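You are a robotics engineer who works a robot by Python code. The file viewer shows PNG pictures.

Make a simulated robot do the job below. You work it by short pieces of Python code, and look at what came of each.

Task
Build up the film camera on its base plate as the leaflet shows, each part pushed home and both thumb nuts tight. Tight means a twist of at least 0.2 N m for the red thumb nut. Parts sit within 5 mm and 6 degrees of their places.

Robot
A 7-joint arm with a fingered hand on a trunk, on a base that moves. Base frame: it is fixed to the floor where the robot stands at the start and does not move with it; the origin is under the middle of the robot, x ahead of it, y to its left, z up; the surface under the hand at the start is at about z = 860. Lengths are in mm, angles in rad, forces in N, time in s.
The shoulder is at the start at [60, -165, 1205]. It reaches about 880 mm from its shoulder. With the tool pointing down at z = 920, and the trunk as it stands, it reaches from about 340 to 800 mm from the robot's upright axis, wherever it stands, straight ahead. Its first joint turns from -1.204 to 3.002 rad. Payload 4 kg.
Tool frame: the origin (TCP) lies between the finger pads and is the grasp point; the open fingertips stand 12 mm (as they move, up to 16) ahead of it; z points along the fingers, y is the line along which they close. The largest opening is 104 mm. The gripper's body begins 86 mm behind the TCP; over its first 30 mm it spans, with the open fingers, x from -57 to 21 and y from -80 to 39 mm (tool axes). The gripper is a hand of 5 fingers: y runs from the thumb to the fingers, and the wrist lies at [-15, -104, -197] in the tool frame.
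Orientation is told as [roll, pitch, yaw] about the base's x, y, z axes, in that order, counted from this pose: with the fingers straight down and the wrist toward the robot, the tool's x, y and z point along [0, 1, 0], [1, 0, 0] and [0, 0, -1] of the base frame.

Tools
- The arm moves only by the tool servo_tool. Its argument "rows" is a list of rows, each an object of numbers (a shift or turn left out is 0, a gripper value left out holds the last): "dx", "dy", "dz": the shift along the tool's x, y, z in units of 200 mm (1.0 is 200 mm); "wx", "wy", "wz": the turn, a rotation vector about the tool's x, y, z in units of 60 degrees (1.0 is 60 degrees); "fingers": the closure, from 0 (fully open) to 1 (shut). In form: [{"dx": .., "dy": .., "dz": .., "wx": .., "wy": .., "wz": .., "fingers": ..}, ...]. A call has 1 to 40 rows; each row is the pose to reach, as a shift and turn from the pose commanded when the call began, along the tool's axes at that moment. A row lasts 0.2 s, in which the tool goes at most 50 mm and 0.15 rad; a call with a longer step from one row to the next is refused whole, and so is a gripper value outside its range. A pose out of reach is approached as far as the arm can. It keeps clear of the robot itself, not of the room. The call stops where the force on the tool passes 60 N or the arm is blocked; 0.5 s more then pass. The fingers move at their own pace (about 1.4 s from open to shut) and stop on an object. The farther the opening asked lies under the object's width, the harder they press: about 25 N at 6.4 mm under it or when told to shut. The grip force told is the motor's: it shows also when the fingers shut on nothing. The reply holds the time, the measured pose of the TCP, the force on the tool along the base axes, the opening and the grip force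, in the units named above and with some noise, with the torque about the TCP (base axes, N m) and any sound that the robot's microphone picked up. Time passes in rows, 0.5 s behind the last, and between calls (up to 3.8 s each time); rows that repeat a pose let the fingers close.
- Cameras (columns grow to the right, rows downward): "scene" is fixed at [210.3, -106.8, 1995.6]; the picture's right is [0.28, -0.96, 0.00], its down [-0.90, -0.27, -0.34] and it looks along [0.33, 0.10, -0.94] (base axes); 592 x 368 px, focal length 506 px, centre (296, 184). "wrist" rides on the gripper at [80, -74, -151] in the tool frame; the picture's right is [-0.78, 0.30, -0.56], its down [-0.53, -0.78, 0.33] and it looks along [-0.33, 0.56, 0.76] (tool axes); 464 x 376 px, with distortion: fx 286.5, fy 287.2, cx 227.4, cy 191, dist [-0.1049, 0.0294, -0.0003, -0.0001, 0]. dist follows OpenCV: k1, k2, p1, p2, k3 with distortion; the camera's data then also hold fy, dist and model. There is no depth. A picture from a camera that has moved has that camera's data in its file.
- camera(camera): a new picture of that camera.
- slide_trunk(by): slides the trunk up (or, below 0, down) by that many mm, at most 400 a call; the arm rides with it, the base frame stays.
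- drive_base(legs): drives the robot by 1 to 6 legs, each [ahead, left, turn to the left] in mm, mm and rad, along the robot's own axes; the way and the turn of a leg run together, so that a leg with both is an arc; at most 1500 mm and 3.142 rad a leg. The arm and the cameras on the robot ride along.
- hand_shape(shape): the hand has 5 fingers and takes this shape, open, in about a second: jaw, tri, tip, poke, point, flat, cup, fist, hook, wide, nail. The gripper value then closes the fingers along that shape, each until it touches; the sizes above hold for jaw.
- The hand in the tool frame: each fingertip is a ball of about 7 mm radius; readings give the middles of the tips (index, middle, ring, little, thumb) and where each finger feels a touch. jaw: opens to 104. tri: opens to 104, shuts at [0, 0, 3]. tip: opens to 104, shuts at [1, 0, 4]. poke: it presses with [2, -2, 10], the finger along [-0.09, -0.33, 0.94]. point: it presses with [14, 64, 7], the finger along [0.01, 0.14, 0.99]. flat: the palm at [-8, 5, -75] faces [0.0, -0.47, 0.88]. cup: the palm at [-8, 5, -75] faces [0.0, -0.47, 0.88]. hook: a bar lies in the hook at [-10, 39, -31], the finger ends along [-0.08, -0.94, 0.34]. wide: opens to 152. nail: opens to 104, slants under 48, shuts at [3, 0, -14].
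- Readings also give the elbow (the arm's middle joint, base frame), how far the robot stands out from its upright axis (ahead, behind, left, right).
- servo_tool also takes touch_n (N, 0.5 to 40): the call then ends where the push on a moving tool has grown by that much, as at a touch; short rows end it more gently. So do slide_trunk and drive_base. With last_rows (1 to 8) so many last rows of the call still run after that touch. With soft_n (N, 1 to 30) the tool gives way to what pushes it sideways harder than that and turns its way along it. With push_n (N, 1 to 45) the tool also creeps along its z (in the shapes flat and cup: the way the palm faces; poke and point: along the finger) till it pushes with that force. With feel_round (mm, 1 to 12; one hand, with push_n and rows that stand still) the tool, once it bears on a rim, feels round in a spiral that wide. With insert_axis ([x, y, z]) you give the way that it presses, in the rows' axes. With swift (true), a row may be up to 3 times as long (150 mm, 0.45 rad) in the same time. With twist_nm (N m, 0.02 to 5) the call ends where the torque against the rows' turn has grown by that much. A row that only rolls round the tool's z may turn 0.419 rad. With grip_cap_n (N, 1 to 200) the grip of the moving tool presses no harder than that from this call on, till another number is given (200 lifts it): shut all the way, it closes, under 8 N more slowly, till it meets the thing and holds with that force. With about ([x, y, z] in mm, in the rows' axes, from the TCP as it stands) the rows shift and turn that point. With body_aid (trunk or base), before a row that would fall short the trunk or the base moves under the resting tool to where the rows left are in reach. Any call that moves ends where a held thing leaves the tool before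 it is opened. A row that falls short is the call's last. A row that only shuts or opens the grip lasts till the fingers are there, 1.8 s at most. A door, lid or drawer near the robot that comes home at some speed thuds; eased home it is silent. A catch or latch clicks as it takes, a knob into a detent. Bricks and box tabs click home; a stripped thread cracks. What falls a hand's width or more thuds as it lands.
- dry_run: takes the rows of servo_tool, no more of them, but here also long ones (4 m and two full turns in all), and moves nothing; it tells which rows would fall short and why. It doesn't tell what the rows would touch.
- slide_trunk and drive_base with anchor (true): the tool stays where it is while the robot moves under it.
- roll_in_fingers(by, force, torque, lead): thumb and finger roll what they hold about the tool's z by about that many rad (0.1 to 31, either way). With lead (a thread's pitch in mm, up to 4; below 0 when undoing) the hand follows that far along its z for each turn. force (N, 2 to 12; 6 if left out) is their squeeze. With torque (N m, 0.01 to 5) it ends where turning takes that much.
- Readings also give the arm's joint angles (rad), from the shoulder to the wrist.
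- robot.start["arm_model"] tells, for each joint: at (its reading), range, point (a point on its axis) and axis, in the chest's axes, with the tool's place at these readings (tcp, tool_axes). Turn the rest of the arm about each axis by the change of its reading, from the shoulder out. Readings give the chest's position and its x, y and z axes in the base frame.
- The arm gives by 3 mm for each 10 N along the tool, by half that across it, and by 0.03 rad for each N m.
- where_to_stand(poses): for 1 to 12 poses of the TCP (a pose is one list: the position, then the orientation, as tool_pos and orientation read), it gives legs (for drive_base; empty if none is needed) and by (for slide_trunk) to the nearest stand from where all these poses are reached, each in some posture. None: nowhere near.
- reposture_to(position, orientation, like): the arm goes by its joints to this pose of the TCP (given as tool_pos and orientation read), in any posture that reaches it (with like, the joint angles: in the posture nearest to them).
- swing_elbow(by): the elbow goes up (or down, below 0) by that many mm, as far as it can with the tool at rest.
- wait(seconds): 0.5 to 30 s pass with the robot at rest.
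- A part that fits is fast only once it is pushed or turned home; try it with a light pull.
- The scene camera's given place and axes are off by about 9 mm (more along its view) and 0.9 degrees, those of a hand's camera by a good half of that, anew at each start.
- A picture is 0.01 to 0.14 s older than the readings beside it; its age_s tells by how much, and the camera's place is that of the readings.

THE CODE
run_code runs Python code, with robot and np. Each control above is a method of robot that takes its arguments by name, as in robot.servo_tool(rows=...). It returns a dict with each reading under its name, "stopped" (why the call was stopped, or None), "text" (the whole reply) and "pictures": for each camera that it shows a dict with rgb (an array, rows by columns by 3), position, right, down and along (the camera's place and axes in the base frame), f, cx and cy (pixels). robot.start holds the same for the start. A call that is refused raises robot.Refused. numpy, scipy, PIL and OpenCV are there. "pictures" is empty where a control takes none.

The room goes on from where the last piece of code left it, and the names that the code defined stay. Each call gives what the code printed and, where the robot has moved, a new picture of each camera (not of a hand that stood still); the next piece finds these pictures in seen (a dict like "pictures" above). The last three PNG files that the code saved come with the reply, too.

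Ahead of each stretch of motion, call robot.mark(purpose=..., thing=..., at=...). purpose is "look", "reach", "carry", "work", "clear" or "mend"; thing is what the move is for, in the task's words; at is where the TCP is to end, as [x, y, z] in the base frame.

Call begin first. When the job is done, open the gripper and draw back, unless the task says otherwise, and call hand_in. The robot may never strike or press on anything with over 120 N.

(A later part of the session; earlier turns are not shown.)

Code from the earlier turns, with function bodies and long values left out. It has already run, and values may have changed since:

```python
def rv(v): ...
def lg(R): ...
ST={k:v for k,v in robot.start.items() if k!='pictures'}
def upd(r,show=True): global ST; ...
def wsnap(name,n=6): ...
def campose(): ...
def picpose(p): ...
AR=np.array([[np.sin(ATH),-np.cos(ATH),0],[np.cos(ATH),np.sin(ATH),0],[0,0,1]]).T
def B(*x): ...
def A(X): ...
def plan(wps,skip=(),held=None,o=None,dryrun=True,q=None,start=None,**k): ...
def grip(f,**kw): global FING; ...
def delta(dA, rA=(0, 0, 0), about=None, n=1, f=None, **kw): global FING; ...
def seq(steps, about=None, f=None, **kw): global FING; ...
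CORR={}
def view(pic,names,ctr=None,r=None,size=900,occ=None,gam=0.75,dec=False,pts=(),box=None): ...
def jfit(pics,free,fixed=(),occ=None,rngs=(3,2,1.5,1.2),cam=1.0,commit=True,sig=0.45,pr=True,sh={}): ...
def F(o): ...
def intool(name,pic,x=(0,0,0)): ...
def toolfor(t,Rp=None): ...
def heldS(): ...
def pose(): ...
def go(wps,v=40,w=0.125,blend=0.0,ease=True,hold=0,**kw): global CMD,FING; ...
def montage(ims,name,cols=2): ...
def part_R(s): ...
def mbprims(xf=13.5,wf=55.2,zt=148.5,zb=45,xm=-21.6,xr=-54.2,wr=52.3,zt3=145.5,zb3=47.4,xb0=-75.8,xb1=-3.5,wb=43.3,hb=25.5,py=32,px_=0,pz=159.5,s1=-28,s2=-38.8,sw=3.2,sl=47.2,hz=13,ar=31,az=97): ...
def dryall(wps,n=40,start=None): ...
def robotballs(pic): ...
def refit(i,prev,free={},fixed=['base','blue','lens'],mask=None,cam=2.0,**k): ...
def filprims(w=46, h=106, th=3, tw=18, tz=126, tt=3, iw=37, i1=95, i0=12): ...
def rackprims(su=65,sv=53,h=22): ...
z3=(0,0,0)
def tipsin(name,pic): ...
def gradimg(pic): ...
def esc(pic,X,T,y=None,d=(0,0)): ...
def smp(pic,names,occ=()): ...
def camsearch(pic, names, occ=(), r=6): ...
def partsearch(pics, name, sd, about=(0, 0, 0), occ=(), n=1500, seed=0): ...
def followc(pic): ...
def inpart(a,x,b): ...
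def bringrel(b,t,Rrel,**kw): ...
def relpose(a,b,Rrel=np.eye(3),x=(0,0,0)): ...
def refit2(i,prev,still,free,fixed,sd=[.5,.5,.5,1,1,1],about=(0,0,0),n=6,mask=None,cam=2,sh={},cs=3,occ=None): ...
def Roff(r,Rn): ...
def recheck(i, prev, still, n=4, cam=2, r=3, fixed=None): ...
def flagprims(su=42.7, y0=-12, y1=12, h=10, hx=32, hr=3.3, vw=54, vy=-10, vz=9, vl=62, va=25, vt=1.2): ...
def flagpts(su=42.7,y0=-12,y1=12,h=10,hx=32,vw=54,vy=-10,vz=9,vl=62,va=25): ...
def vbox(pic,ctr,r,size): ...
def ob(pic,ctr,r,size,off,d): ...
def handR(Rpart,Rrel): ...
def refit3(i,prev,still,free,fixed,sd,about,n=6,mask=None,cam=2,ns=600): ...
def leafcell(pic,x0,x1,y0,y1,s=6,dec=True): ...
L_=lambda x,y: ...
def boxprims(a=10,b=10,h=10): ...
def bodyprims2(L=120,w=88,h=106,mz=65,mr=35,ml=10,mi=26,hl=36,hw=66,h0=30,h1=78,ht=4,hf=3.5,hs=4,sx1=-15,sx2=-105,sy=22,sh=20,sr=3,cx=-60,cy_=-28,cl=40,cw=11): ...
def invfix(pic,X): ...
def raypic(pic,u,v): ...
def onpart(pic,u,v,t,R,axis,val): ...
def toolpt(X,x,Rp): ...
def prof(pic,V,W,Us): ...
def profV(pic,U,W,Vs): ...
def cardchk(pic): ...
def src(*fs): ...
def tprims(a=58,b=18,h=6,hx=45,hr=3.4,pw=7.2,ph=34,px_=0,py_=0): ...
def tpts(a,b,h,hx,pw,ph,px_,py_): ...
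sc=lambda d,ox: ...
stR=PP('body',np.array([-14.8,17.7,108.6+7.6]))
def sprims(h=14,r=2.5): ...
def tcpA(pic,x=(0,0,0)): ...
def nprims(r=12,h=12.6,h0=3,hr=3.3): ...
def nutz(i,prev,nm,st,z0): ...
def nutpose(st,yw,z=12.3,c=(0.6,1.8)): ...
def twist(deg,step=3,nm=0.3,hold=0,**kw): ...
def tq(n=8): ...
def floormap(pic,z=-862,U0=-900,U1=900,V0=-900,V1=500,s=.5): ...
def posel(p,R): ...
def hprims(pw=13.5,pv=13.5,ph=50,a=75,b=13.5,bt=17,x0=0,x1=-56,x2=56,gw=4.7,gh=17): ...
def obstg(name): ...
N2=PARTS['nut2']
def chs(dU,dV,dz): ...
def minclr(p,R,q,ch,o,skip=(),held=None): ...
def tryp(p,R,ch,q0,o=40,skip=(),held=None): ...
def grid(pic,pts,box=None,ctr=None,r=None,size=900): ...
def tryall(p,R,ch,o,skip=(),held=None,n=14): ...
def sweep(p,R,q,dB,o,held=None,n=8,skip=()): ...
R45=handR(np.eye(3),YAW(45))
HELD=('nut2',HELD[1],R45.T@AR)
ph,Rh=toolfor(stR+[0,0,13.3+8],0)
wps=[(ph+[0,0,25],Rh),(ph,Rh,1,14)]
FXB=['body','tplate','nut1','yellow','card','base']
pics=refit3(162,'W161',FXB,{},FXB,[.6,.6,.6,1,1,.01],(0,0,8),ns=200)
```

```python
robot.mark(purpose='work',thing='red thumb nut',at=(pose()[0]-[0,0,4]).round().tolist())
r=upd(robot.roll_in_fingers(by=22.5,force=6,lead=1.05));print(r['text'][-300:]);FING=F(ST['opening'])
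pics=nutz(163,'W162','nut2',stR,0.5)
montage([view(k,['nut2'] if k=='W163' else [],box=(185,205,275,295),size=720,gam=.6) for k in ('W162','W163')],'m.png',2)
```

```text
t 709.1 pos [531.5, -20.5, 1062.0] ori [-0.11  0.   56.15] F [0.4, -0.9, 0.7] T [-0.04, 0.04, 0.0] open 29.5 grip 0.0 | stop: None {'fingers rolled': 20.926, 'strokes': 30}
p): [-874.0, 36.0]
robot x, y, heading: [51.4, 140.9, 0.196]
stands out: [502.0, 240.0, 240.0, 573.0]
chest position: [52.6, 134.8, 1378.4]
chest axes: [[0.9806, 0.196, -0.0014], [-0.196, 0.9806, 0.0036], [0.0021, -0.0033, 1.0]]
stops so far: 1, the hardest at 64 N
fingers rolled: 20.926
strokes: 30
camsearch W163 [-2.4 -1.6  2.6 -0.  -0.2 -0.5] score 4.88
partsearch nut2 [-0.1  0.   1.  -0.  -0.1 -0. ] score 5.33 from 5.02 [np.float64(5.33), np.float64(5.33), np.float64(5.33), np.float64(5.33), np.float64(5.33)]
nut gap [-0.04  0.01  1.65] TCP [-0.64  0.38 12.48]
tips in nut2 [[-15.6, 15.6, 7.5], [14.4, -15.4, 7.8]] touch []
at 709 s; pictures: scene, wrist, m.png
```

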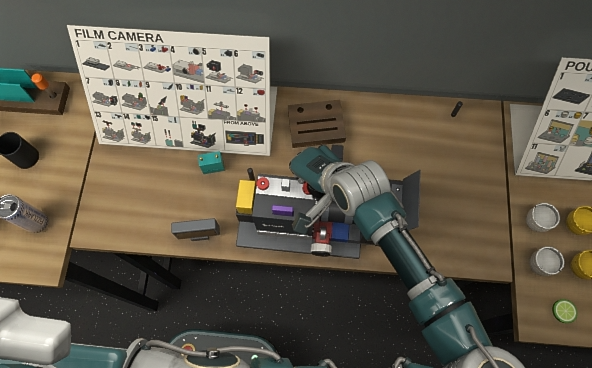

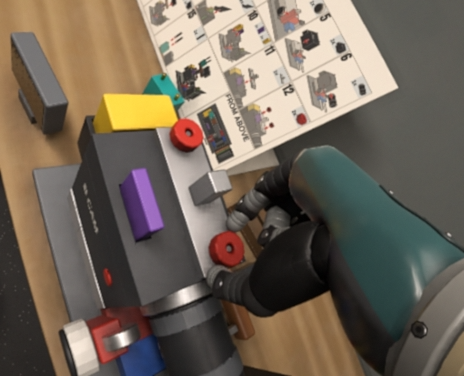

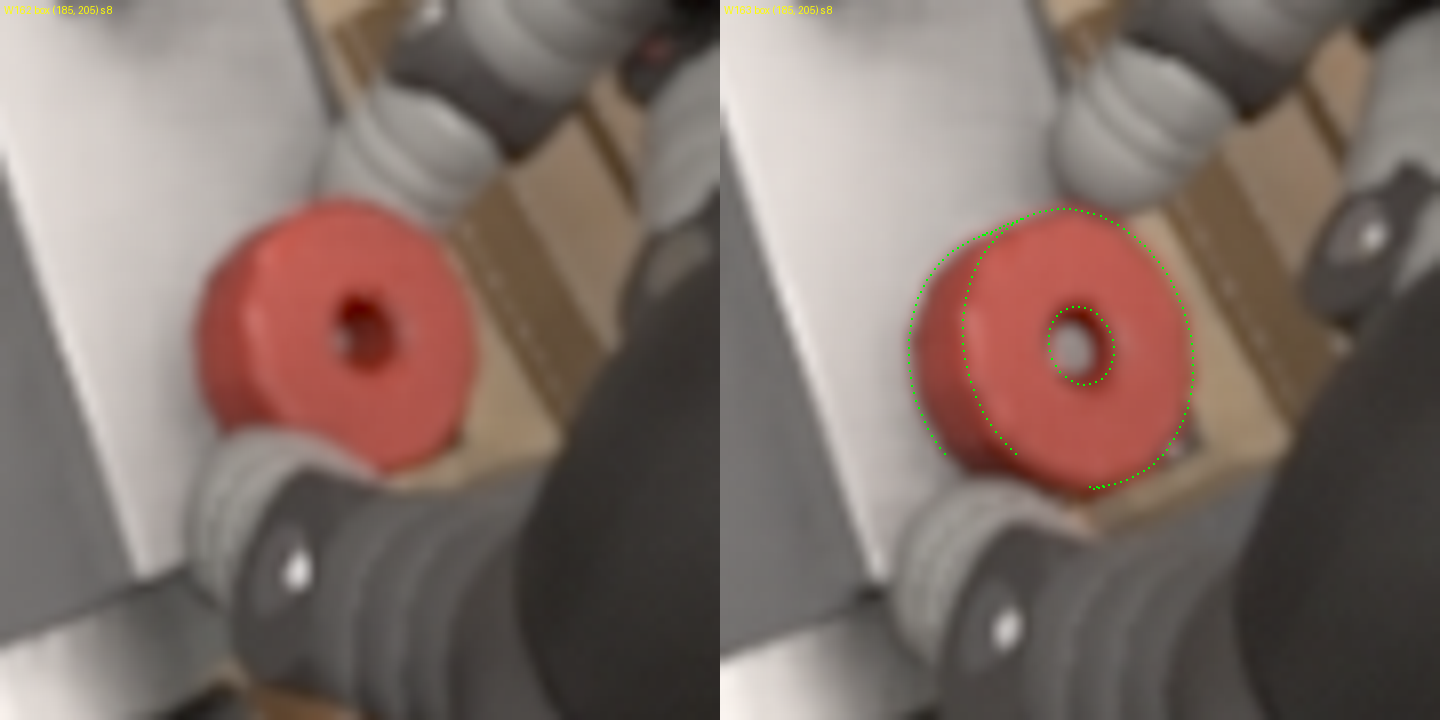

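```python
r=upd(robot.roll_in_fingers(by=3.7,force=7,lead=0.3));print(r['text'][-200:]);FING=F(ST['opening'])
pics=nutz(164,'W163','nut2',stR,1)
montage([view(k,[],box=(195,215,255,275),size=720,gam=.6) for k in ('W163','W164','W152')],'m.png',3)
```

```text
t 763.8 pos [545.3, -33.0, 1055.5] ori [ 0.17 -1.03 16.84] F [-0.4, -0.2, 0.0] T [-0.01, 0.03, 0.01] open 51.5 grip 0.1 | stop: it turns too hard, or the strokes slip, at about 0.36 N m {'fingers rolled': 3.491, 'strokes': 6}
196, -0.0013], [-0.196, 0.9806, 0.0035], [0.002, -0.0032, 1.0]]
stops so far: 1, the hardest at 64 N
fingers rolled: 3.491
strokes: 6
stopped: it turns too hard, or the strokes slip, at about 0.36 N m
camsearch W164 [-2.1 -1.7  1.9  0.  -0.3 -0.5] score 5.37
partsearch nut2 [-0.1  0.1  0.3 -0.   0.1 -0. ] score 5.56 from 5.54 [np.float64(5.56), np.float64(5.56), np.float64(5.56), np.float64(5.56), np.float64(5.56)]
nut gap [-0.04  0.02  1.4 ] TCP [14.24 10.37  8.19]
tips in nut2 [[10.8, 42.2, 3.1], [17.4, -23.3, 3.2]] touch []
montage scaled by 0.917
at 764 s; pictures: scene, wrist, m.png
```

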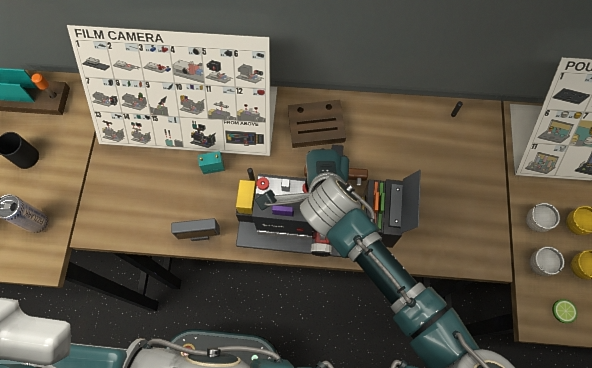

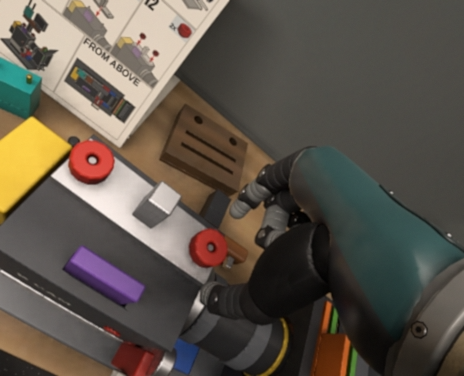

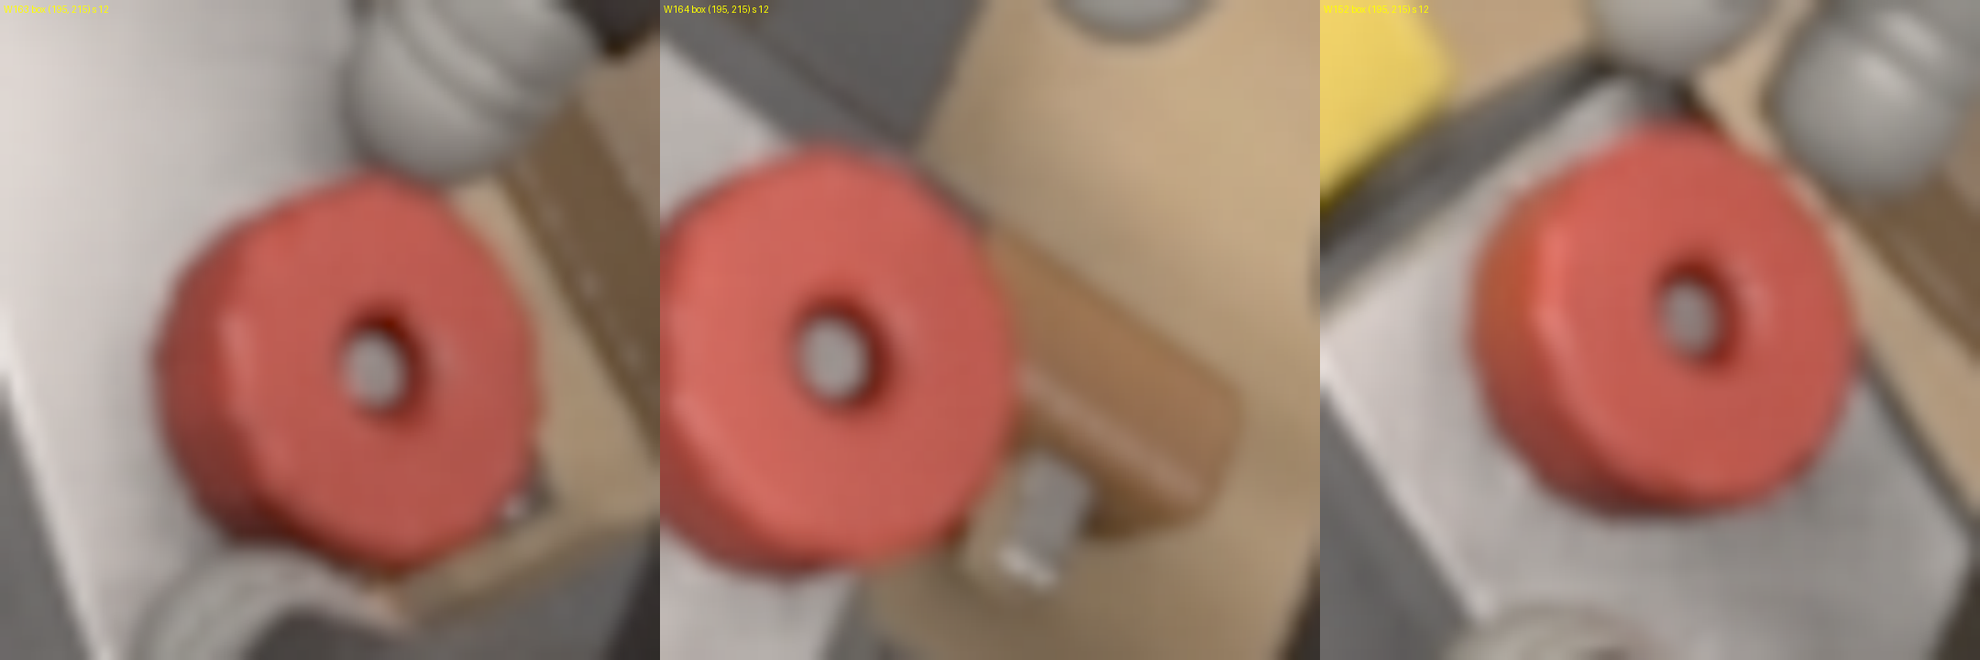

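```python
N2['t']=stR.copy();N2['R']=np.eye(3)
corr=tcpA('W164')-A(picpose('W164')[0]);print('corr',corr)
seq([([-6,-4,6],z3),([-14,-8,7],z3)])
upd(robot.hand_shape(shape='tri'));FING=0
p0,R0=campose();p1,R1=nutpose(stR,45,z=12.8);Rm=rv(lg(R1@R0.T)*0.15)@R0
wps=[(p1+[0,0,3],Rm,F(52)),(p1+[0,0,1],R1,F(38)),(p1,R1,F(36))]
plan(wps,blend=1.5,skip=('tplate#0','body#0','body#5'),dryrun=False)
go(wps,blend=1.5,hold=1)
pics=nutz(165,'W164','nut2',stR,1.0)
montage([view('W165',['nut2'],box=(165,185,295,315),size=780,gam=.6)],'m.png',1)
```

```text
corr [ 0.91  2.62 -2.56]
t 764.5 pos [533.6, -20.9, 1063.8] ori [ 0.06 -0.97 16.67] F [0.8, -0.2, 0.2] T [0.02, 0.01, 0.0] open 51.1 grip 0.1 | stop: None 
  moved [-13.03  -8.65   6.96] [ 0.05  0.01 -0.14] nowA [-14.5   16.8  202.21] FA [0.35 0.75 0.2 ] TA [-0.01, 0.02, 0.0]
t 765.4 pos [533.5, -21.0, 1063.6] ori [ 0.23 -0.92 16.84] F [0.9, -0.5, -1.2] T [-0.02, 0.01, -0.01] open 95.5 grip 0.0 | stop: None 
rows 10 err 0.0 q [0.33, 1.36, -0.59, 2.04, 1.44, -0.81, -0.27] margin [1.37, 1.17, 1.97, 0.26, 1.42, 0.99, 2.17] elbowA [ 230.2  -323.07  444.22]
clear: [('tplate#1', 0, 'row9', 's1'), ('body#1', 20, 'row9', 's17'), ('card#0', 23, 'row0', 's17'), ('lens#2', 26, 'row9', 's17'), ('lens#1', 26, 'row9', 's17')]
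t 769.9 pos [531.5, -21.5, 1061.7] ori [ 0.   -0.11 56.04] F [0.9, 0.6, -0.6] T [-0.02, 0.0, -0.01] open 34.6 grip 0.0 | stop: None 
  atA [-14.21  15.48 199.72] errA [-0.19  1.26 -0.15] [ 0.    0.13 -0.24] FA [-0.41  1.   -0.6 ] q [0.326, 1.354, -0.583, 2.054, 1.421, -0.819, -0.25]
camsearch W165 [-2.8 -0.8  2.5 -0.1 -0.4 -0.4] score 4.69
partsearch nut2 [-0.1  0.   0.5  0.  -0.1  0. ] score 5.30 from 5.22 [np.float64(5.29), np.float64(5.3), np.float64(5.3), np.float64(5.3), np.float64(5.3)]
nut gap [-0.02  0.07  1.59] TCP [ 1.79 -0.26 12.8 ]
tips in nut2 [[-22.3, 11.3, 7.8], [-8.2, 23.1, 7.4], [20.0, -18.5, 7.9]] touch []
at 770 s; pictures: scene, wrist, m.png
```

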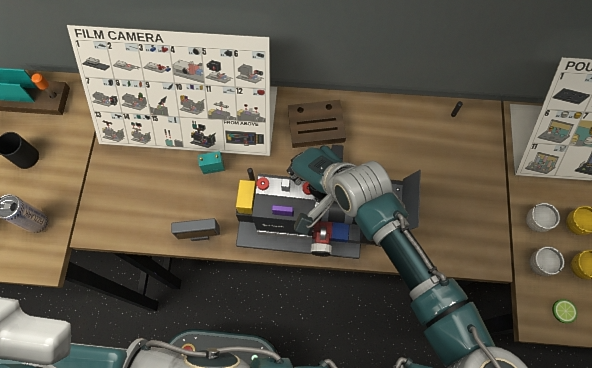

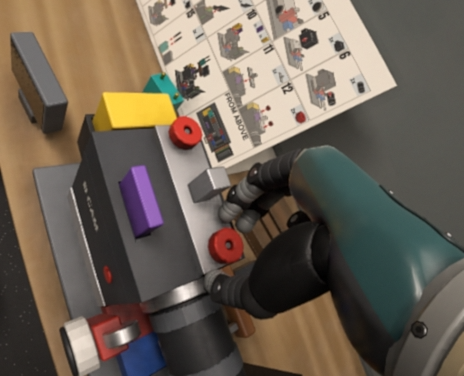

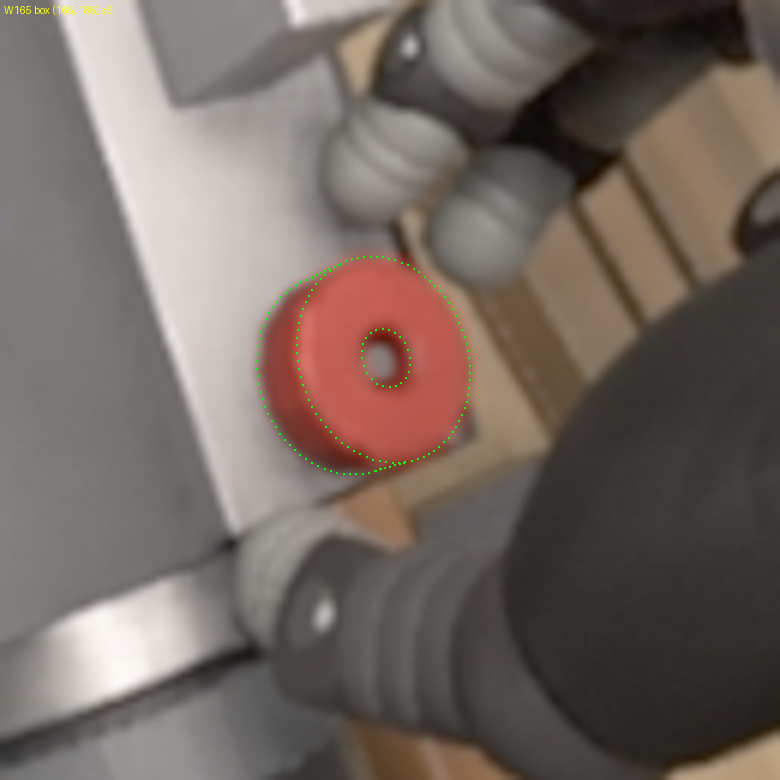

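```python
seq([([-1,-.4,0],z3,F(30)),([-1,-.4,0],z3,1),([-1,-.4,0],z3,1)],grip_cap_n=8)
grip(1,n=3,grip_cap_n=25)
print(ST.get('touch'),'FA',np.array(ST.get('mean force') or ST['force'])@AR,ST['ft_torque'])
r=twist(72,3,0.3);print(r['stopped'])
wsnap('W166',2)
montage([view(k,[],box=(185,205,265,285),size=780,gam=.6) for k in ('W165','W166')],'m.png',2)
```

```text
t 771.9 pos [531.0, -20.9, 1062.5] ori [ 0.11 -0.17 55.98] F [-0.6, 0.8, 1.1] T [-0.01, 0.0, 0.03] open 17.4 grip 7.1 | stop: None 
  moved [-3.17 -0.51 -0.49] [-0.05  0.03 -0.08] nowA [-16.74  14.89 200.04] FA [-0.47  0.27  0.01] TA [-0.0, -0.01, 0.03]
t 772.9 pos [528.7, -19.6, 1061.9] ori [ 0.29  0.06 56.09] F [-3.7, 1.5, 0.0] T [0.03, -0.02, 0.0] open 12.6 grip 24.5 | stop: None 
  tips [[10.5, 10.2, 3.9], [-11.0, 13.8, 4.5], [-25.7, -4.1, -64.3], [-37.0, -5.1, -70.6], [0.9, -14.8, 3.4]]
[[5.8, 8.2, 4.4], [-8.8, 11.0, 4.2], None, None, [-1.1, -11.2, 3.1]] FA [-0.82 -1.21 -0.27] [0.03, -0.02, 0.0]
t 780.8 pos [536.9, -12.9, 1065.2] ori [  1.32  -1.15 -15.13] F [15.8, 12.9, 1.8] T [0.06, -0.11, 0.17] open 0.0 grip 25.2 | stop: None 
  moved [-4.59  7.1   3.63] [  1.05   1.37 -71.2 ] nowA [-20.93  21.53 203.01] FA [-9.6 18.   1.8] TA [0.12, 0.04, 0.17]
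  yaw -26.276085791453735 tips [10.3, 8.9, 4.8] [-8.0, 12.7, 5.9] [7.7, 2.5, -1.6] heard None
None
at 781 s; pictures: scene, wrist, m.png
```

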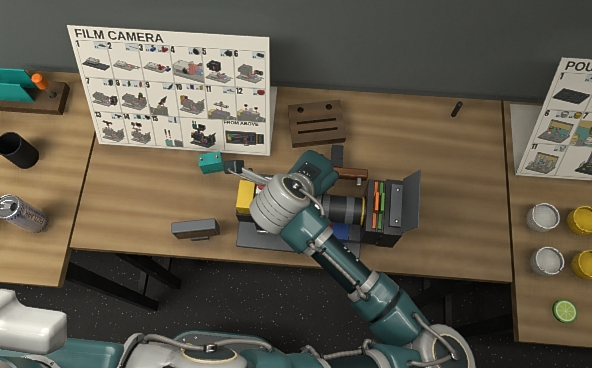

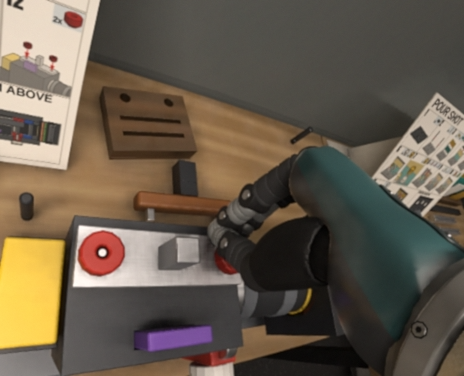

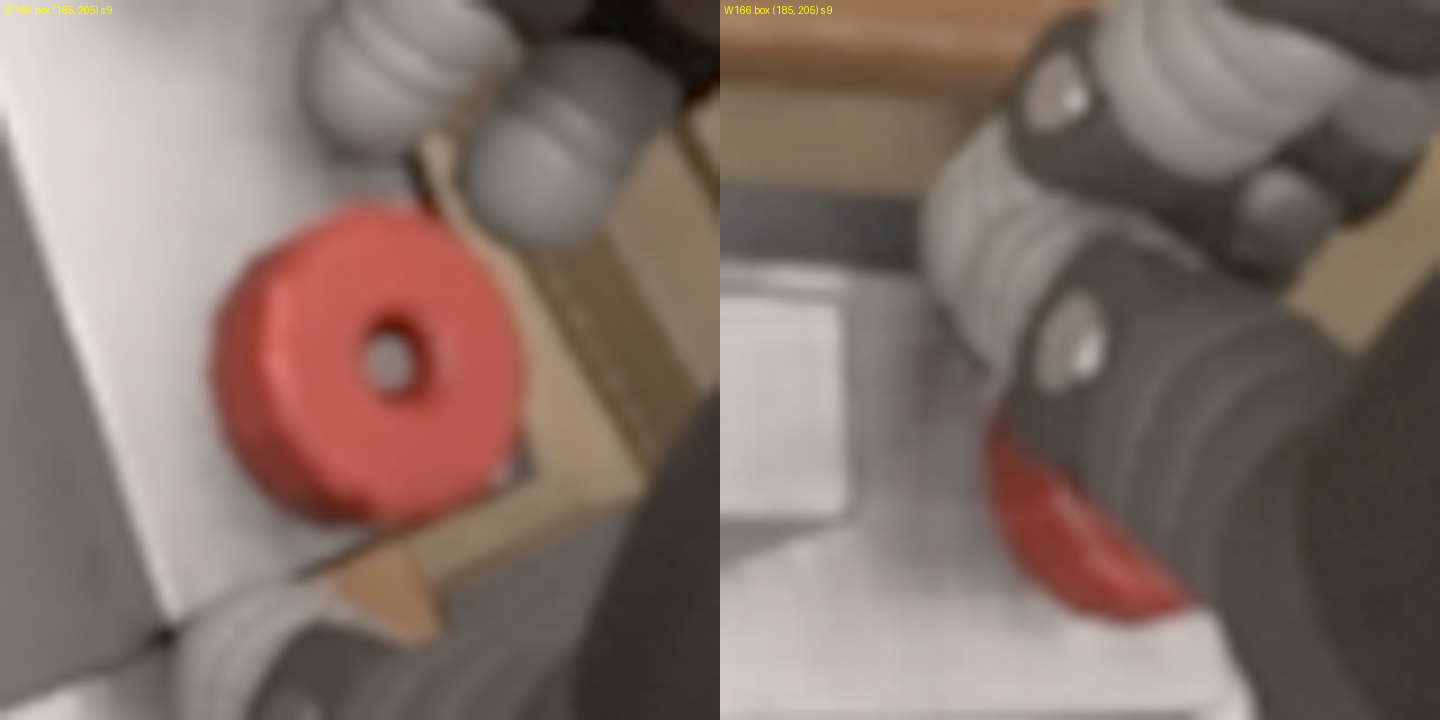

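```python
robot.mark(purpose='mend',thing='red thumb nut',at=B(stR+[0,0,13]).round().tolist())
seq([([0,0,1],z3,F(40))]*2,grip_cap_n=8)
pics=nutz(167,'W165','nut2',stR,1.0)
jfit(['S167'],{'base':[3,3,.01,.01,.01,1],'body':[3,3,.3,.3,.3,1],'mbox':[3,3,1,.5,.5,1]},fixed=['rack','handle'],cam=1.5,rngs=(2,1.5,1.2),commit=False)
montage([view('W167',['nut2','tplate','nut1'],box=(60,150,330,376),size=900,gam=.6),view('S167',['base','body','mbox','handle'],ctr=(0,20,100),r=220,size=900)],'m.png',2)
```

```text
t 782.3 pos [531.3, -17.8, 1062.4] ori [  0.23  -0.23 -15.7 ] F [-0.5, -0.7, -0.4] T [-0.03, 0.02, 0.0] open 41.2 grip 0.0 | stop: None 
  moved [ 1.52 -6.49 -2.62] [-1.33 -0.46 -0.65] nowA [-19.41  15.05 200.39] FA [ 0.59 -0.63 -0.4 ] TA [-0.03, -0.03, 0.0]
camsearch W167 [-2.  -1.2  3.2  0.1 -0.2 -0.5] score 5.26
partsearch nut2 [-0.   0.  -1.5  0.  -0.1  0. ] score 4.55 from 4.02 [np.float64(4.55), np.float64(4.55), np.float64(4.55), np.float64(4.55), np.float64(4.55)]
nut gap [-0.12  0.06 -0.01] TCP [-3.76 -1.09 13.61]
tips in nut2 [[0.7, 26.9, 9.6], [16.9, 19.1, 10.5], [-16.3, -25.9, 10.6]] touch []
base t [-0.42, 0.97, 0.0] rot [-0.0, -0.0, 0.4] sd [0.48, 0.36, 0.01, 0.01, 0.01, 0.14]
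body t [-1.11, 2.32, 68.3] rot [0.06, -0.09, 0.54] sd [0.43, 1.6, 0.3, 0.3, 0.3, 0.62]
mbox t [155.05, -0.94, 36.4] rot [0.27, 0.21, -0.4] sd [0.36, 0.57, 0.93, 0.2, 0.13, 0.14]
   [('S167', 'base', 45, 0.18), ('S167', 'body', 27, 0.32), ('S167', 'mbox', 279, 0.25), ('S167', 'rack', 96, 0.16), ('S167', 'handle', 52, 0.24)]
   cam {'S167': [-1.56, -0.51, -0.47, 0.0, -0.0, -0.0]}
at 782 s; pictures: scene, wrist, m.png
```

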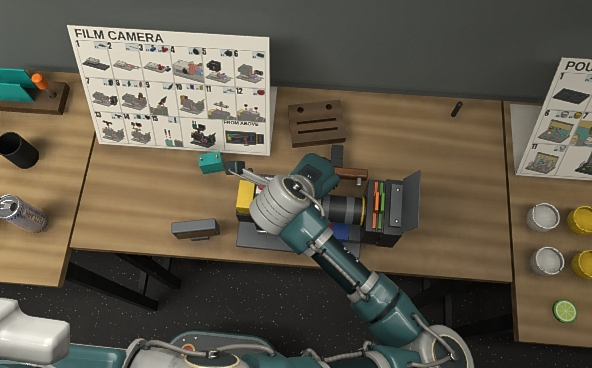

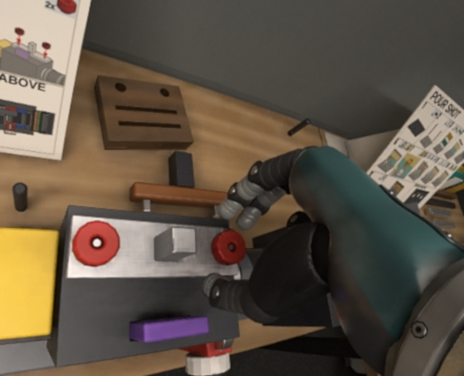

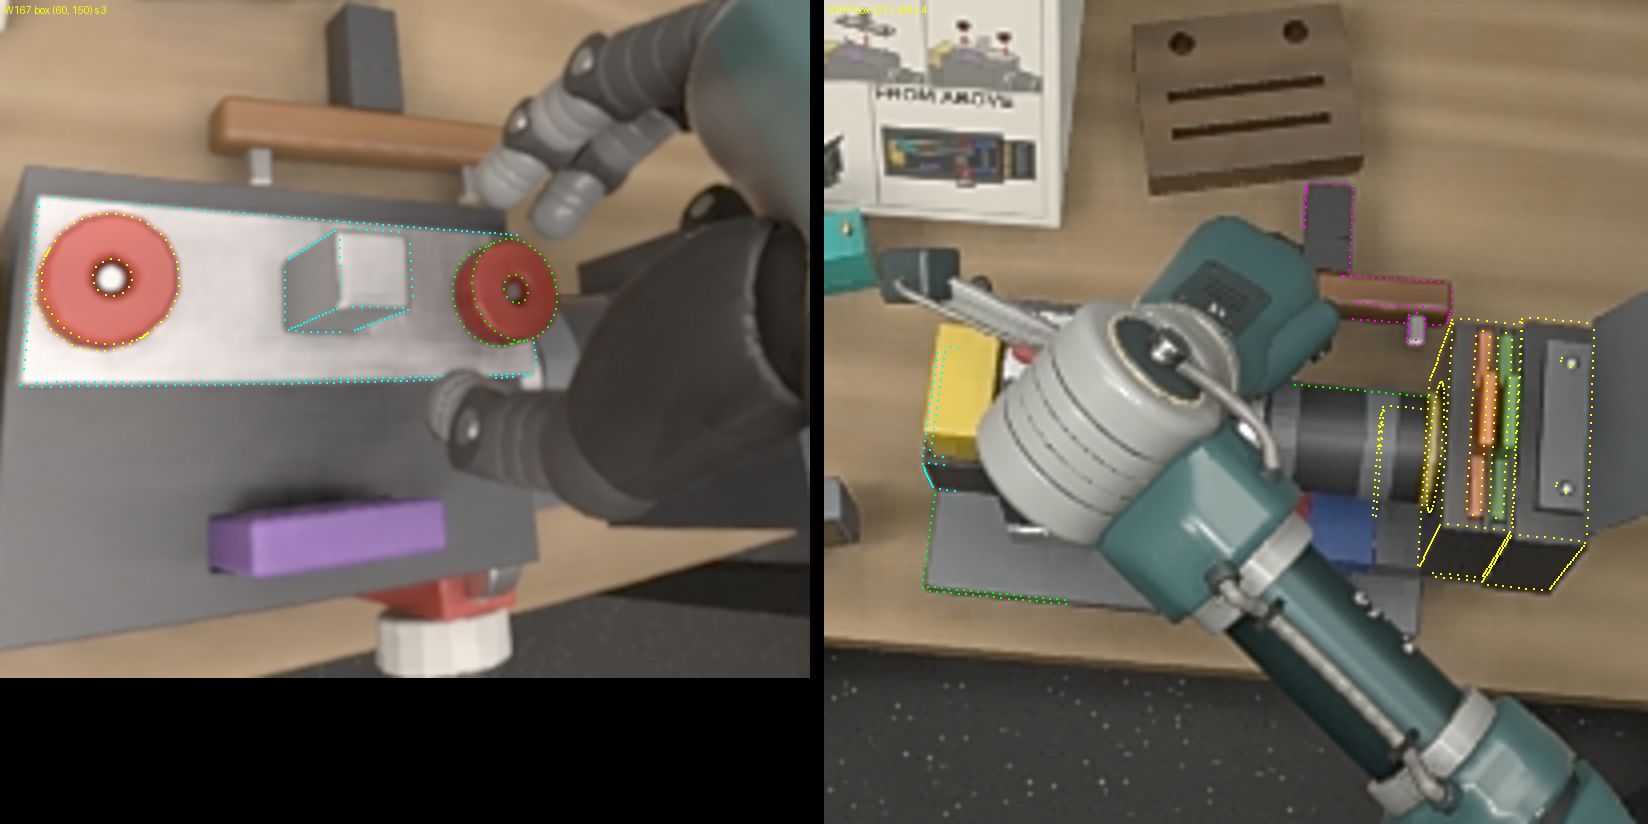

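```python
corr=tcpA('W167')-A(picpose('W167')[0]);print('corr',corr)
p1,R1=nutpose(stR,15,z=11.4,c=(0.4,1.8))
wps=[(p1,R1,F(36))]
plan(wps,blend=1.5,skip=('tplate#0','body#0','body#5'),dryrun=False)
go(wps,blend=1.5,hold=1)
pics=nutz(168,'W167','nut2',stR,0.3);print(ST.get('touch'))
N2['t']=stR.copy();print(intool('nut2','W168',(0,0,8.5))[0])
montage([view('W168',['nut2'],box=(165,185,295,315),size=780,gam=.6)],'m.png',1)
```

```text
corr [ 0.85  1.56 -2.28]
rows 8 err 0.0 q [0.24, 1.35, -0.56, 2.21, 0.85, -0.9, 0.63] margin [1.38, 1.22, 2.01, 0.21, 2.02, 0.44, 1.72] elbowA [ 229.08 -327.54  438.48]
clear: [('card#0', 6, 'row0', 's18'), ('tplate#1', 16, 'row7', 's0'), ('body#1', 19, 'row1', 's5'), ('lens#2', 27, 'row0', 's5'), ('lens#1', 28, 'row0', 's5')]
t 784.8 pos [530.8, -24.3, 1061.7] ori [-0.23  0.06 25.84] F [0.1, -0.3, -0.2] T [-0.01, 0.02, 0.03] open 36.6 grip 0.0 | stop: None 
  atA [-11.87  13.98 199.29] errA [ 2.92 -0.52  1.11] [ 0.02 -0.22 -0.35] FA [ 0.31  0.04 -0.2 ] q [0.23, 1.346, -0.539, 2.224, 0.834, -0.925, 0.644]
camsearch W168 [-0.4  0.1  2.6 -0.3 -0.  -0.2] score 5.08
partsearch nut2 [ 0.  -0.   0.9 -0.  -0.  -0. ] score 5.22 from 5.07 [np.float64(5.21), np.float64(5.22), np.float64(5.22), np.float64(5.22), np.float64(5.21)]
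nut gap [-0.02 -0.12  1.49] TCP [ 3.12 -2.69 13.07]
tips in nut2 [[-12.1, 19.2, 7.8], [4.5, 24.4, 7.1], [10.5, -27.6, 8.4]] touch []
None
[2.34 3.35 4.59]
at 785 s; pictures: scene, wrist, m.png
```

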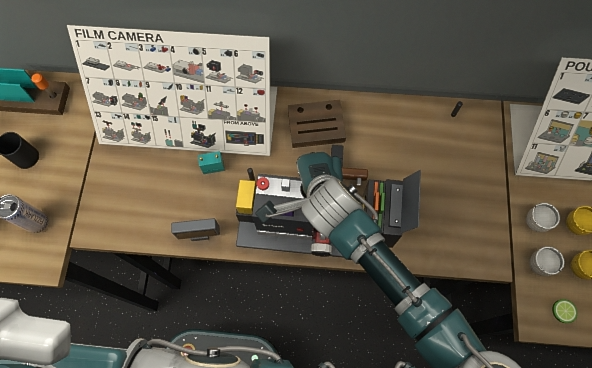

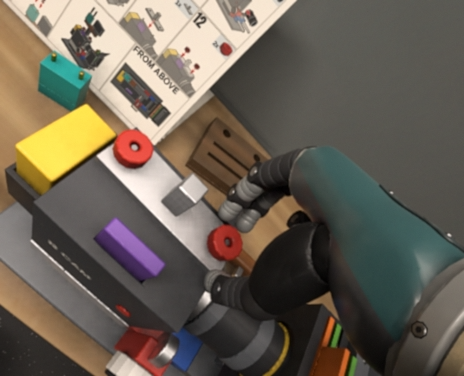

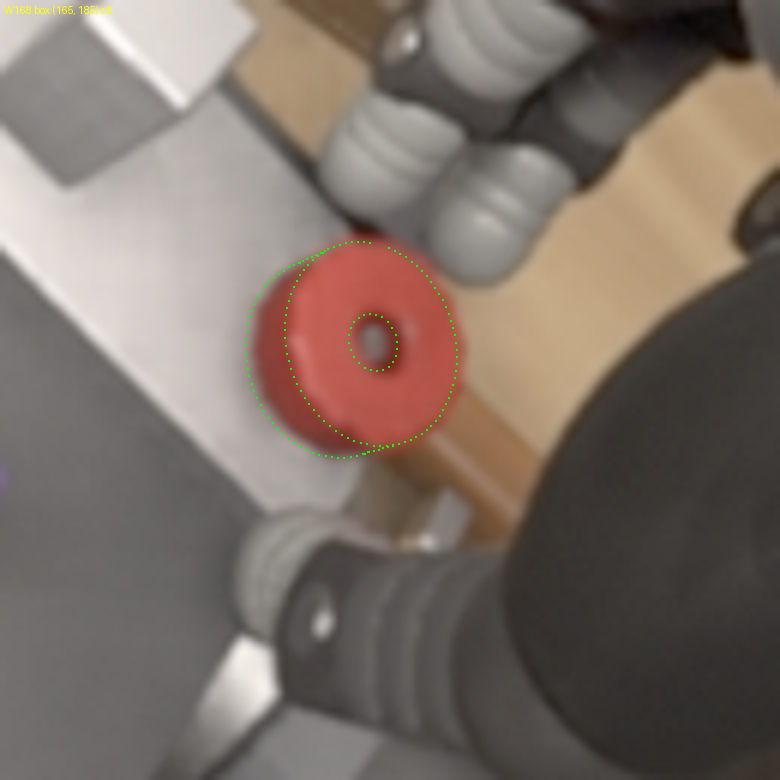

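```python
seq([([-1.8,1.2,-1.4],z3,F(31)),([-1.8,1.2,-1.4],z3,1),([-1.8,1.2,-1.4],z3,1),([-1.8,1.2,-1.4],z3,1)],grip_cap_n=8)
print(ST['fingertips'],ST.get('touch'))
pics=nutz(169,'W168','nut2',stR,1.3);print(intool('nut2','W169',(0,0,8.5))[0])
montage([view(k,[],box=(185,205,265,285),size=780,gam=.6) for k in ('W153','W169')],'m.png',2)
```

```text
t 786.9 pos [531.6, -23.1, 1060.0] ori [-0.23  0.06 25.84] F [1.4, -0.4, 1.0] T [0.01, -0.05, -0.01] open 20.3 grip 6.1 | stop: None 
  moved [-1.88  1.54 -1.64] [0.06 0.14 0.09] nowA [-13.39  15.17 198.04] FA [0.54 1.35 0.77] TA [0.05, 0.0, -0.01]
[[7.8, 19.2, 4.3], [-9.4, 15.4, 4.3], [-24.2, -6.9, -60.2], [-35.9, -8.0, -66.7], [0.3, -16.2, 2.6]] [[11.9, 19.0, 12.3], [-6.1, 12.1, 4.1], None, None, [1.3, -10.5, 3.0]]
camsearch W169 [-1.8  0.1  2.2 -0.2 -0.3 -0.4] score 5.02
partsearch nut2 [ 0.1 -0.1  0.3  0.1 -0.1  0. ] score 4.99 from 4.94 [np.float64(4.99), np.float64(4.99), np.float64(4.99), np.float64(4.99), np.float64(4.98)]
nut gap [ 0.17 -0.19  1.72] TCP [ 1.64 -1.81 11.81]
tips in nut2 [[-11.0, 15.0, 5.9], [6.6, 15.7, 5.8], [5.4, -17.3, 7.5]] touch [[-15.0, 13.7, -2.1], [4.2, 11.7, 6.0], [2.9, -12.0, 7.1]]
[1.02 1.9  1.61]
at 787 s; pictures: scene, wrist, m.png
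```

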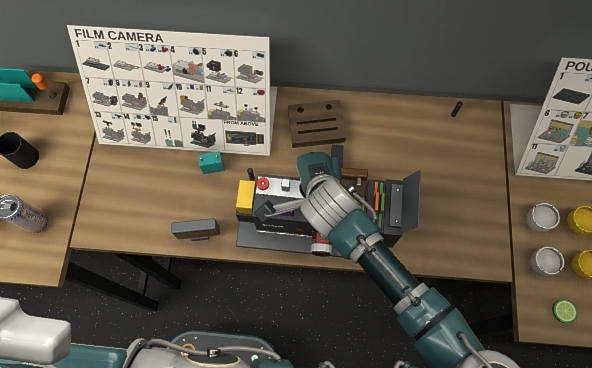

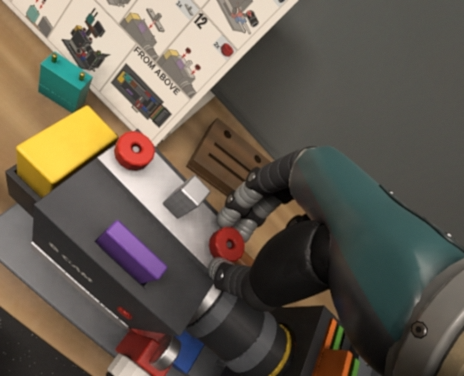

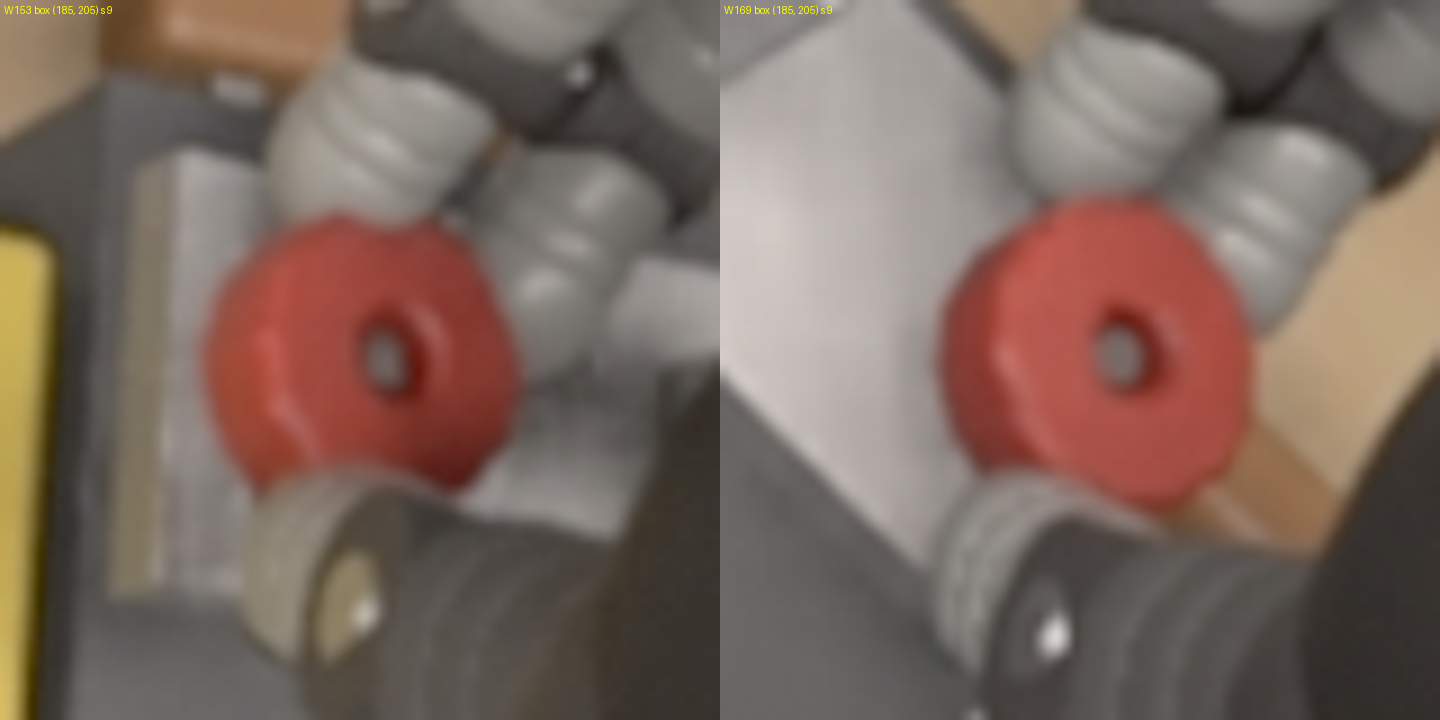

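```python
seq([([0,.3,.8],z3,1)]*4,grip_cap_n=22)
print(ST['fingertips'],ST.get('touch'))
ok=all(t is not None and abs(t[2])<8 for t in [ST['touch'][i] for i in (0,1,4)])
if ok:
    r=twist(15,3,0.3);print(r['stopped'],ST.get('touch'))
wsnap('W170',2)
montage([view(k,[],box=(185,205,265,285),size=780,gam=.6) for k in ('W169','W170')],'m.png',2)
```

```text
t 788.1 pos [531.4, -23.0, 1060.1] ori [-0.23  0.06 25.84] F [1.2, -1.2, -0.2] T [-0.04, -0.02, 0.01] open 17.4 grip 15.5 | stop: None 
  moved [-0.12 -0.16  0.08] [-0.04 -0.04  0.01] nowA [-13.51  15.01 198.11] FA [ 1.8  -0.06 -0.05] TA [0.01, -0.04, 0.01]
[[8.2, 16.6, 2.4], [-8.8, 14.5, 3.8], [-25.5, -3.4, -64.5], [-37.0, -5.4, -70.7], [0.5, -14.9, 3.3]] [[6.0, 12.8, 2.9], [-6.0, 10.9, 5.0], None, None, [0.7, -9.8, 2.4]]
t 789.6 pos [531.8, -22.0, 1059.6] ori [-0.11  0.   11.17] F [-1.7, -2.9, -1.3] T [-0.02, -0.01, 0.11] open 15.9 grip 22.2 | stop: None 
  moved [-2.09 -0.88  0.16] [ -0.05  -0.02 -14.84] nowA [-15.6   14.13 198.27] FA [ 2.52 -2.23 -1.3 ] TA [0.01, -0.02, 0.11]
  yaw 0.022677005051052745 tips [8.2, 16.6, 2.9] [-11.0, 13.0, 3.8] [-2.7, -15.0, 2.1] heard None
None [[7.7, 10.5, 2.7], [-7.8, 9.4, 3.9], None, None, [-1.4, -9.8, 2.7]]
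at 790 s; pictures: scene, wrist, m.png
```

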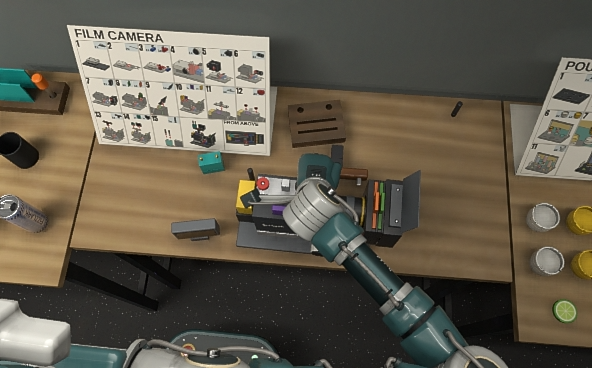

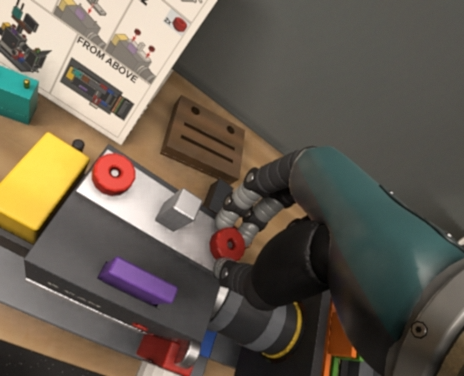

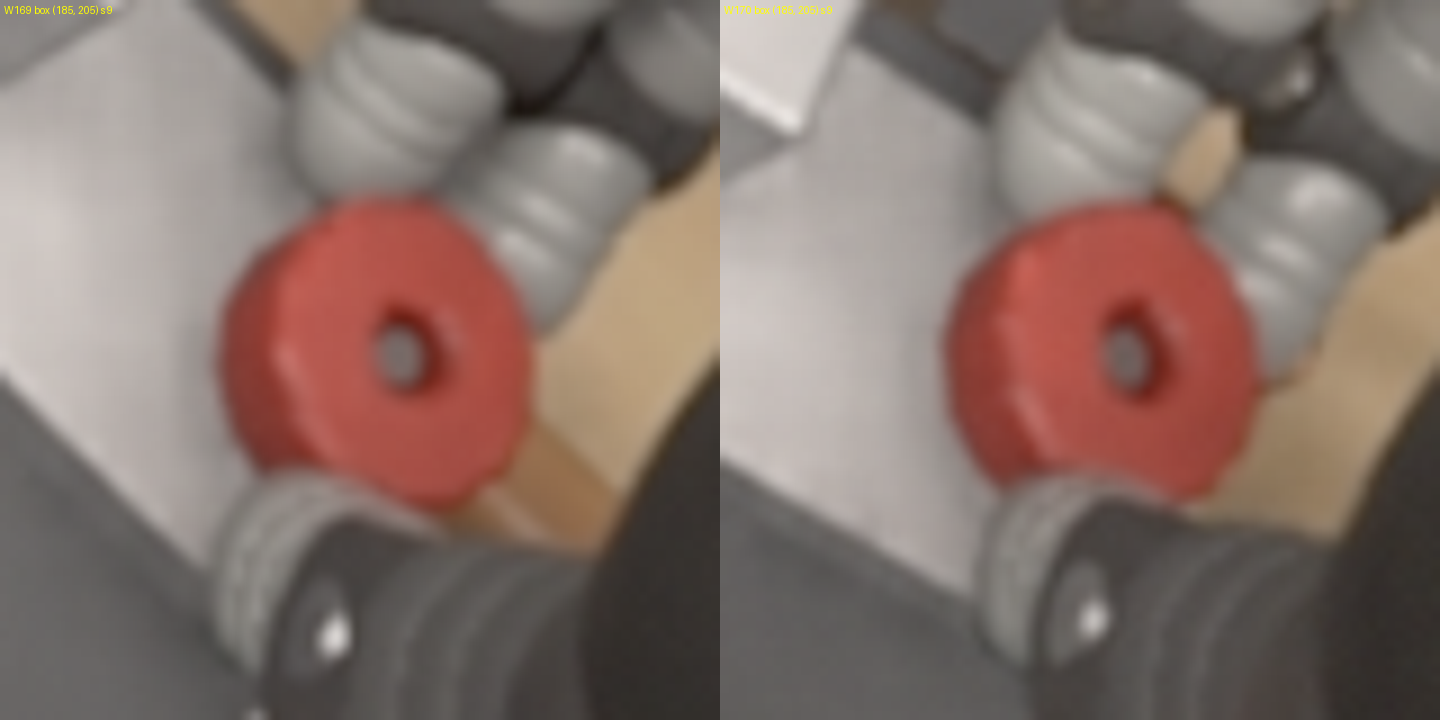

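```python
def twist2(deg,dA=(0,0,0),step=3,nm=None,**kw):
    p,R=campose();c=A(p+R@np.array([0.3,1.2,0]));n=int(np.ceil(abs(deg)/step));st=[(np.array(dA,float)*min(1,2*k/n),[0,0,-deg*k/n]) for k in range(1,n+1)]
    if nm: kw['twist_nm']=nm
    r=seq(st,about=c,**kw);print('  yaw',round(np.degrees(ST['orientation'][2])-11.15,1),'tips',ST['fingertips'][0],ST['fingertips'][1],ST['fingertips'][4],'touch',ST.get('touch'),'heard',ST.get('heard'),ST.get("joints allow a turn about the tool's z of"));return r
r=twist2(20,(0.6,-0.4,0),nm=0.19)
wsnap('W171',2)
montage([view(k,[],box=(185,205,265,285),size=780,gam=.6) for k in ('W170','W171')],'m.png',2)
```

```text
t 791.9 pos [530.2, -25.2, 1059.5] ori [-0.4   0.17 -9.  ] F [-4.2, -8.9, 0.0] T [-0.02, -0.02, 0.19] open 15.0 grip 21.8 | stop: None 
  moved [ 3.51 -2.08 -0.11] [ -0.2   -0.18 -20.08] nowA [-12.09  12.04 198.16] FA [ 7.92 -5.84  0.  ] TA [0.02, -0.02, 0.19]
  yaw -20.1 tips [9.1, 17.3, 3.0] [-8.6, 8.8, 1.9] [0.2, -13.3, 2.1] touch [[7.5, 14.1, 3.0], [-4.7, 6.8, 1.2], None, None, [1.8, -9.2, 1.9]] heard None [1.571, -4.189]
at 792 s; pictures: scene, wrist, m.png
```

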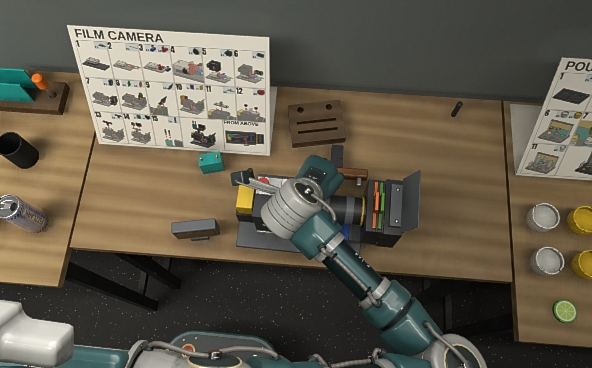

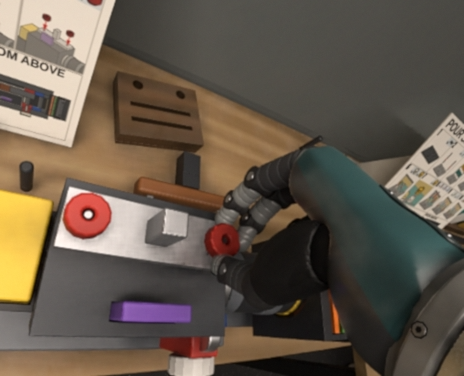

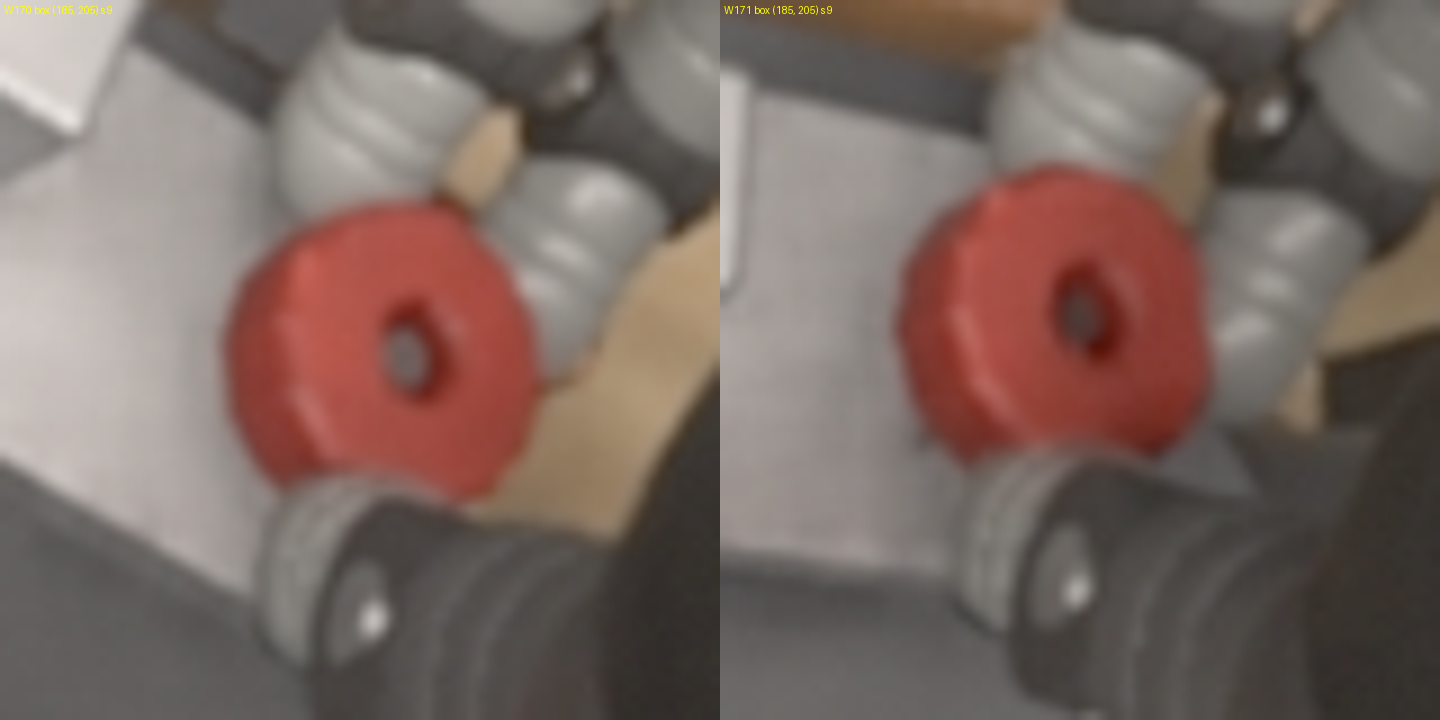

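```python
r=twist2(8,(-3.0,2.0,0),step=2,nm=0.14)
wsnap('W172',2)
montage([view(k,[],box=(185,205,265,285),size=780,gam=.6) for k in ('W171','W172')],'m.png',2)
```

```text
t 793.2 pos [530.6, -24.9, 1059.6] ori [ -0.63   0.11 -16.96] F [-6.6, -17.3, 0.0] T [-0.07, -0.05, 0.13] open 15.0 grip 22.3 | stop: None 
  moved [ 0.58 -0.34  0.26] [-0.04 -0.21 -8.06] nowA [-11.51  11.7  198.42] FA [15.7  -9.82  0.  ] TA [0.04, -0.08, 0.13]
  yaw -28.1 tips [7.0, 16.8, 4.2] [-8.6, 8.8, 1.9] [-1.8, -14.0, 2.0] touch [[7.2, 12.6, 4.0], [-4.9, 6.6, 1.5], None, None, [0.9, -10.2, 2.0]] heard None [0.524, -4.363]
at 793 s; pictures: scene, wrist, m.png
```

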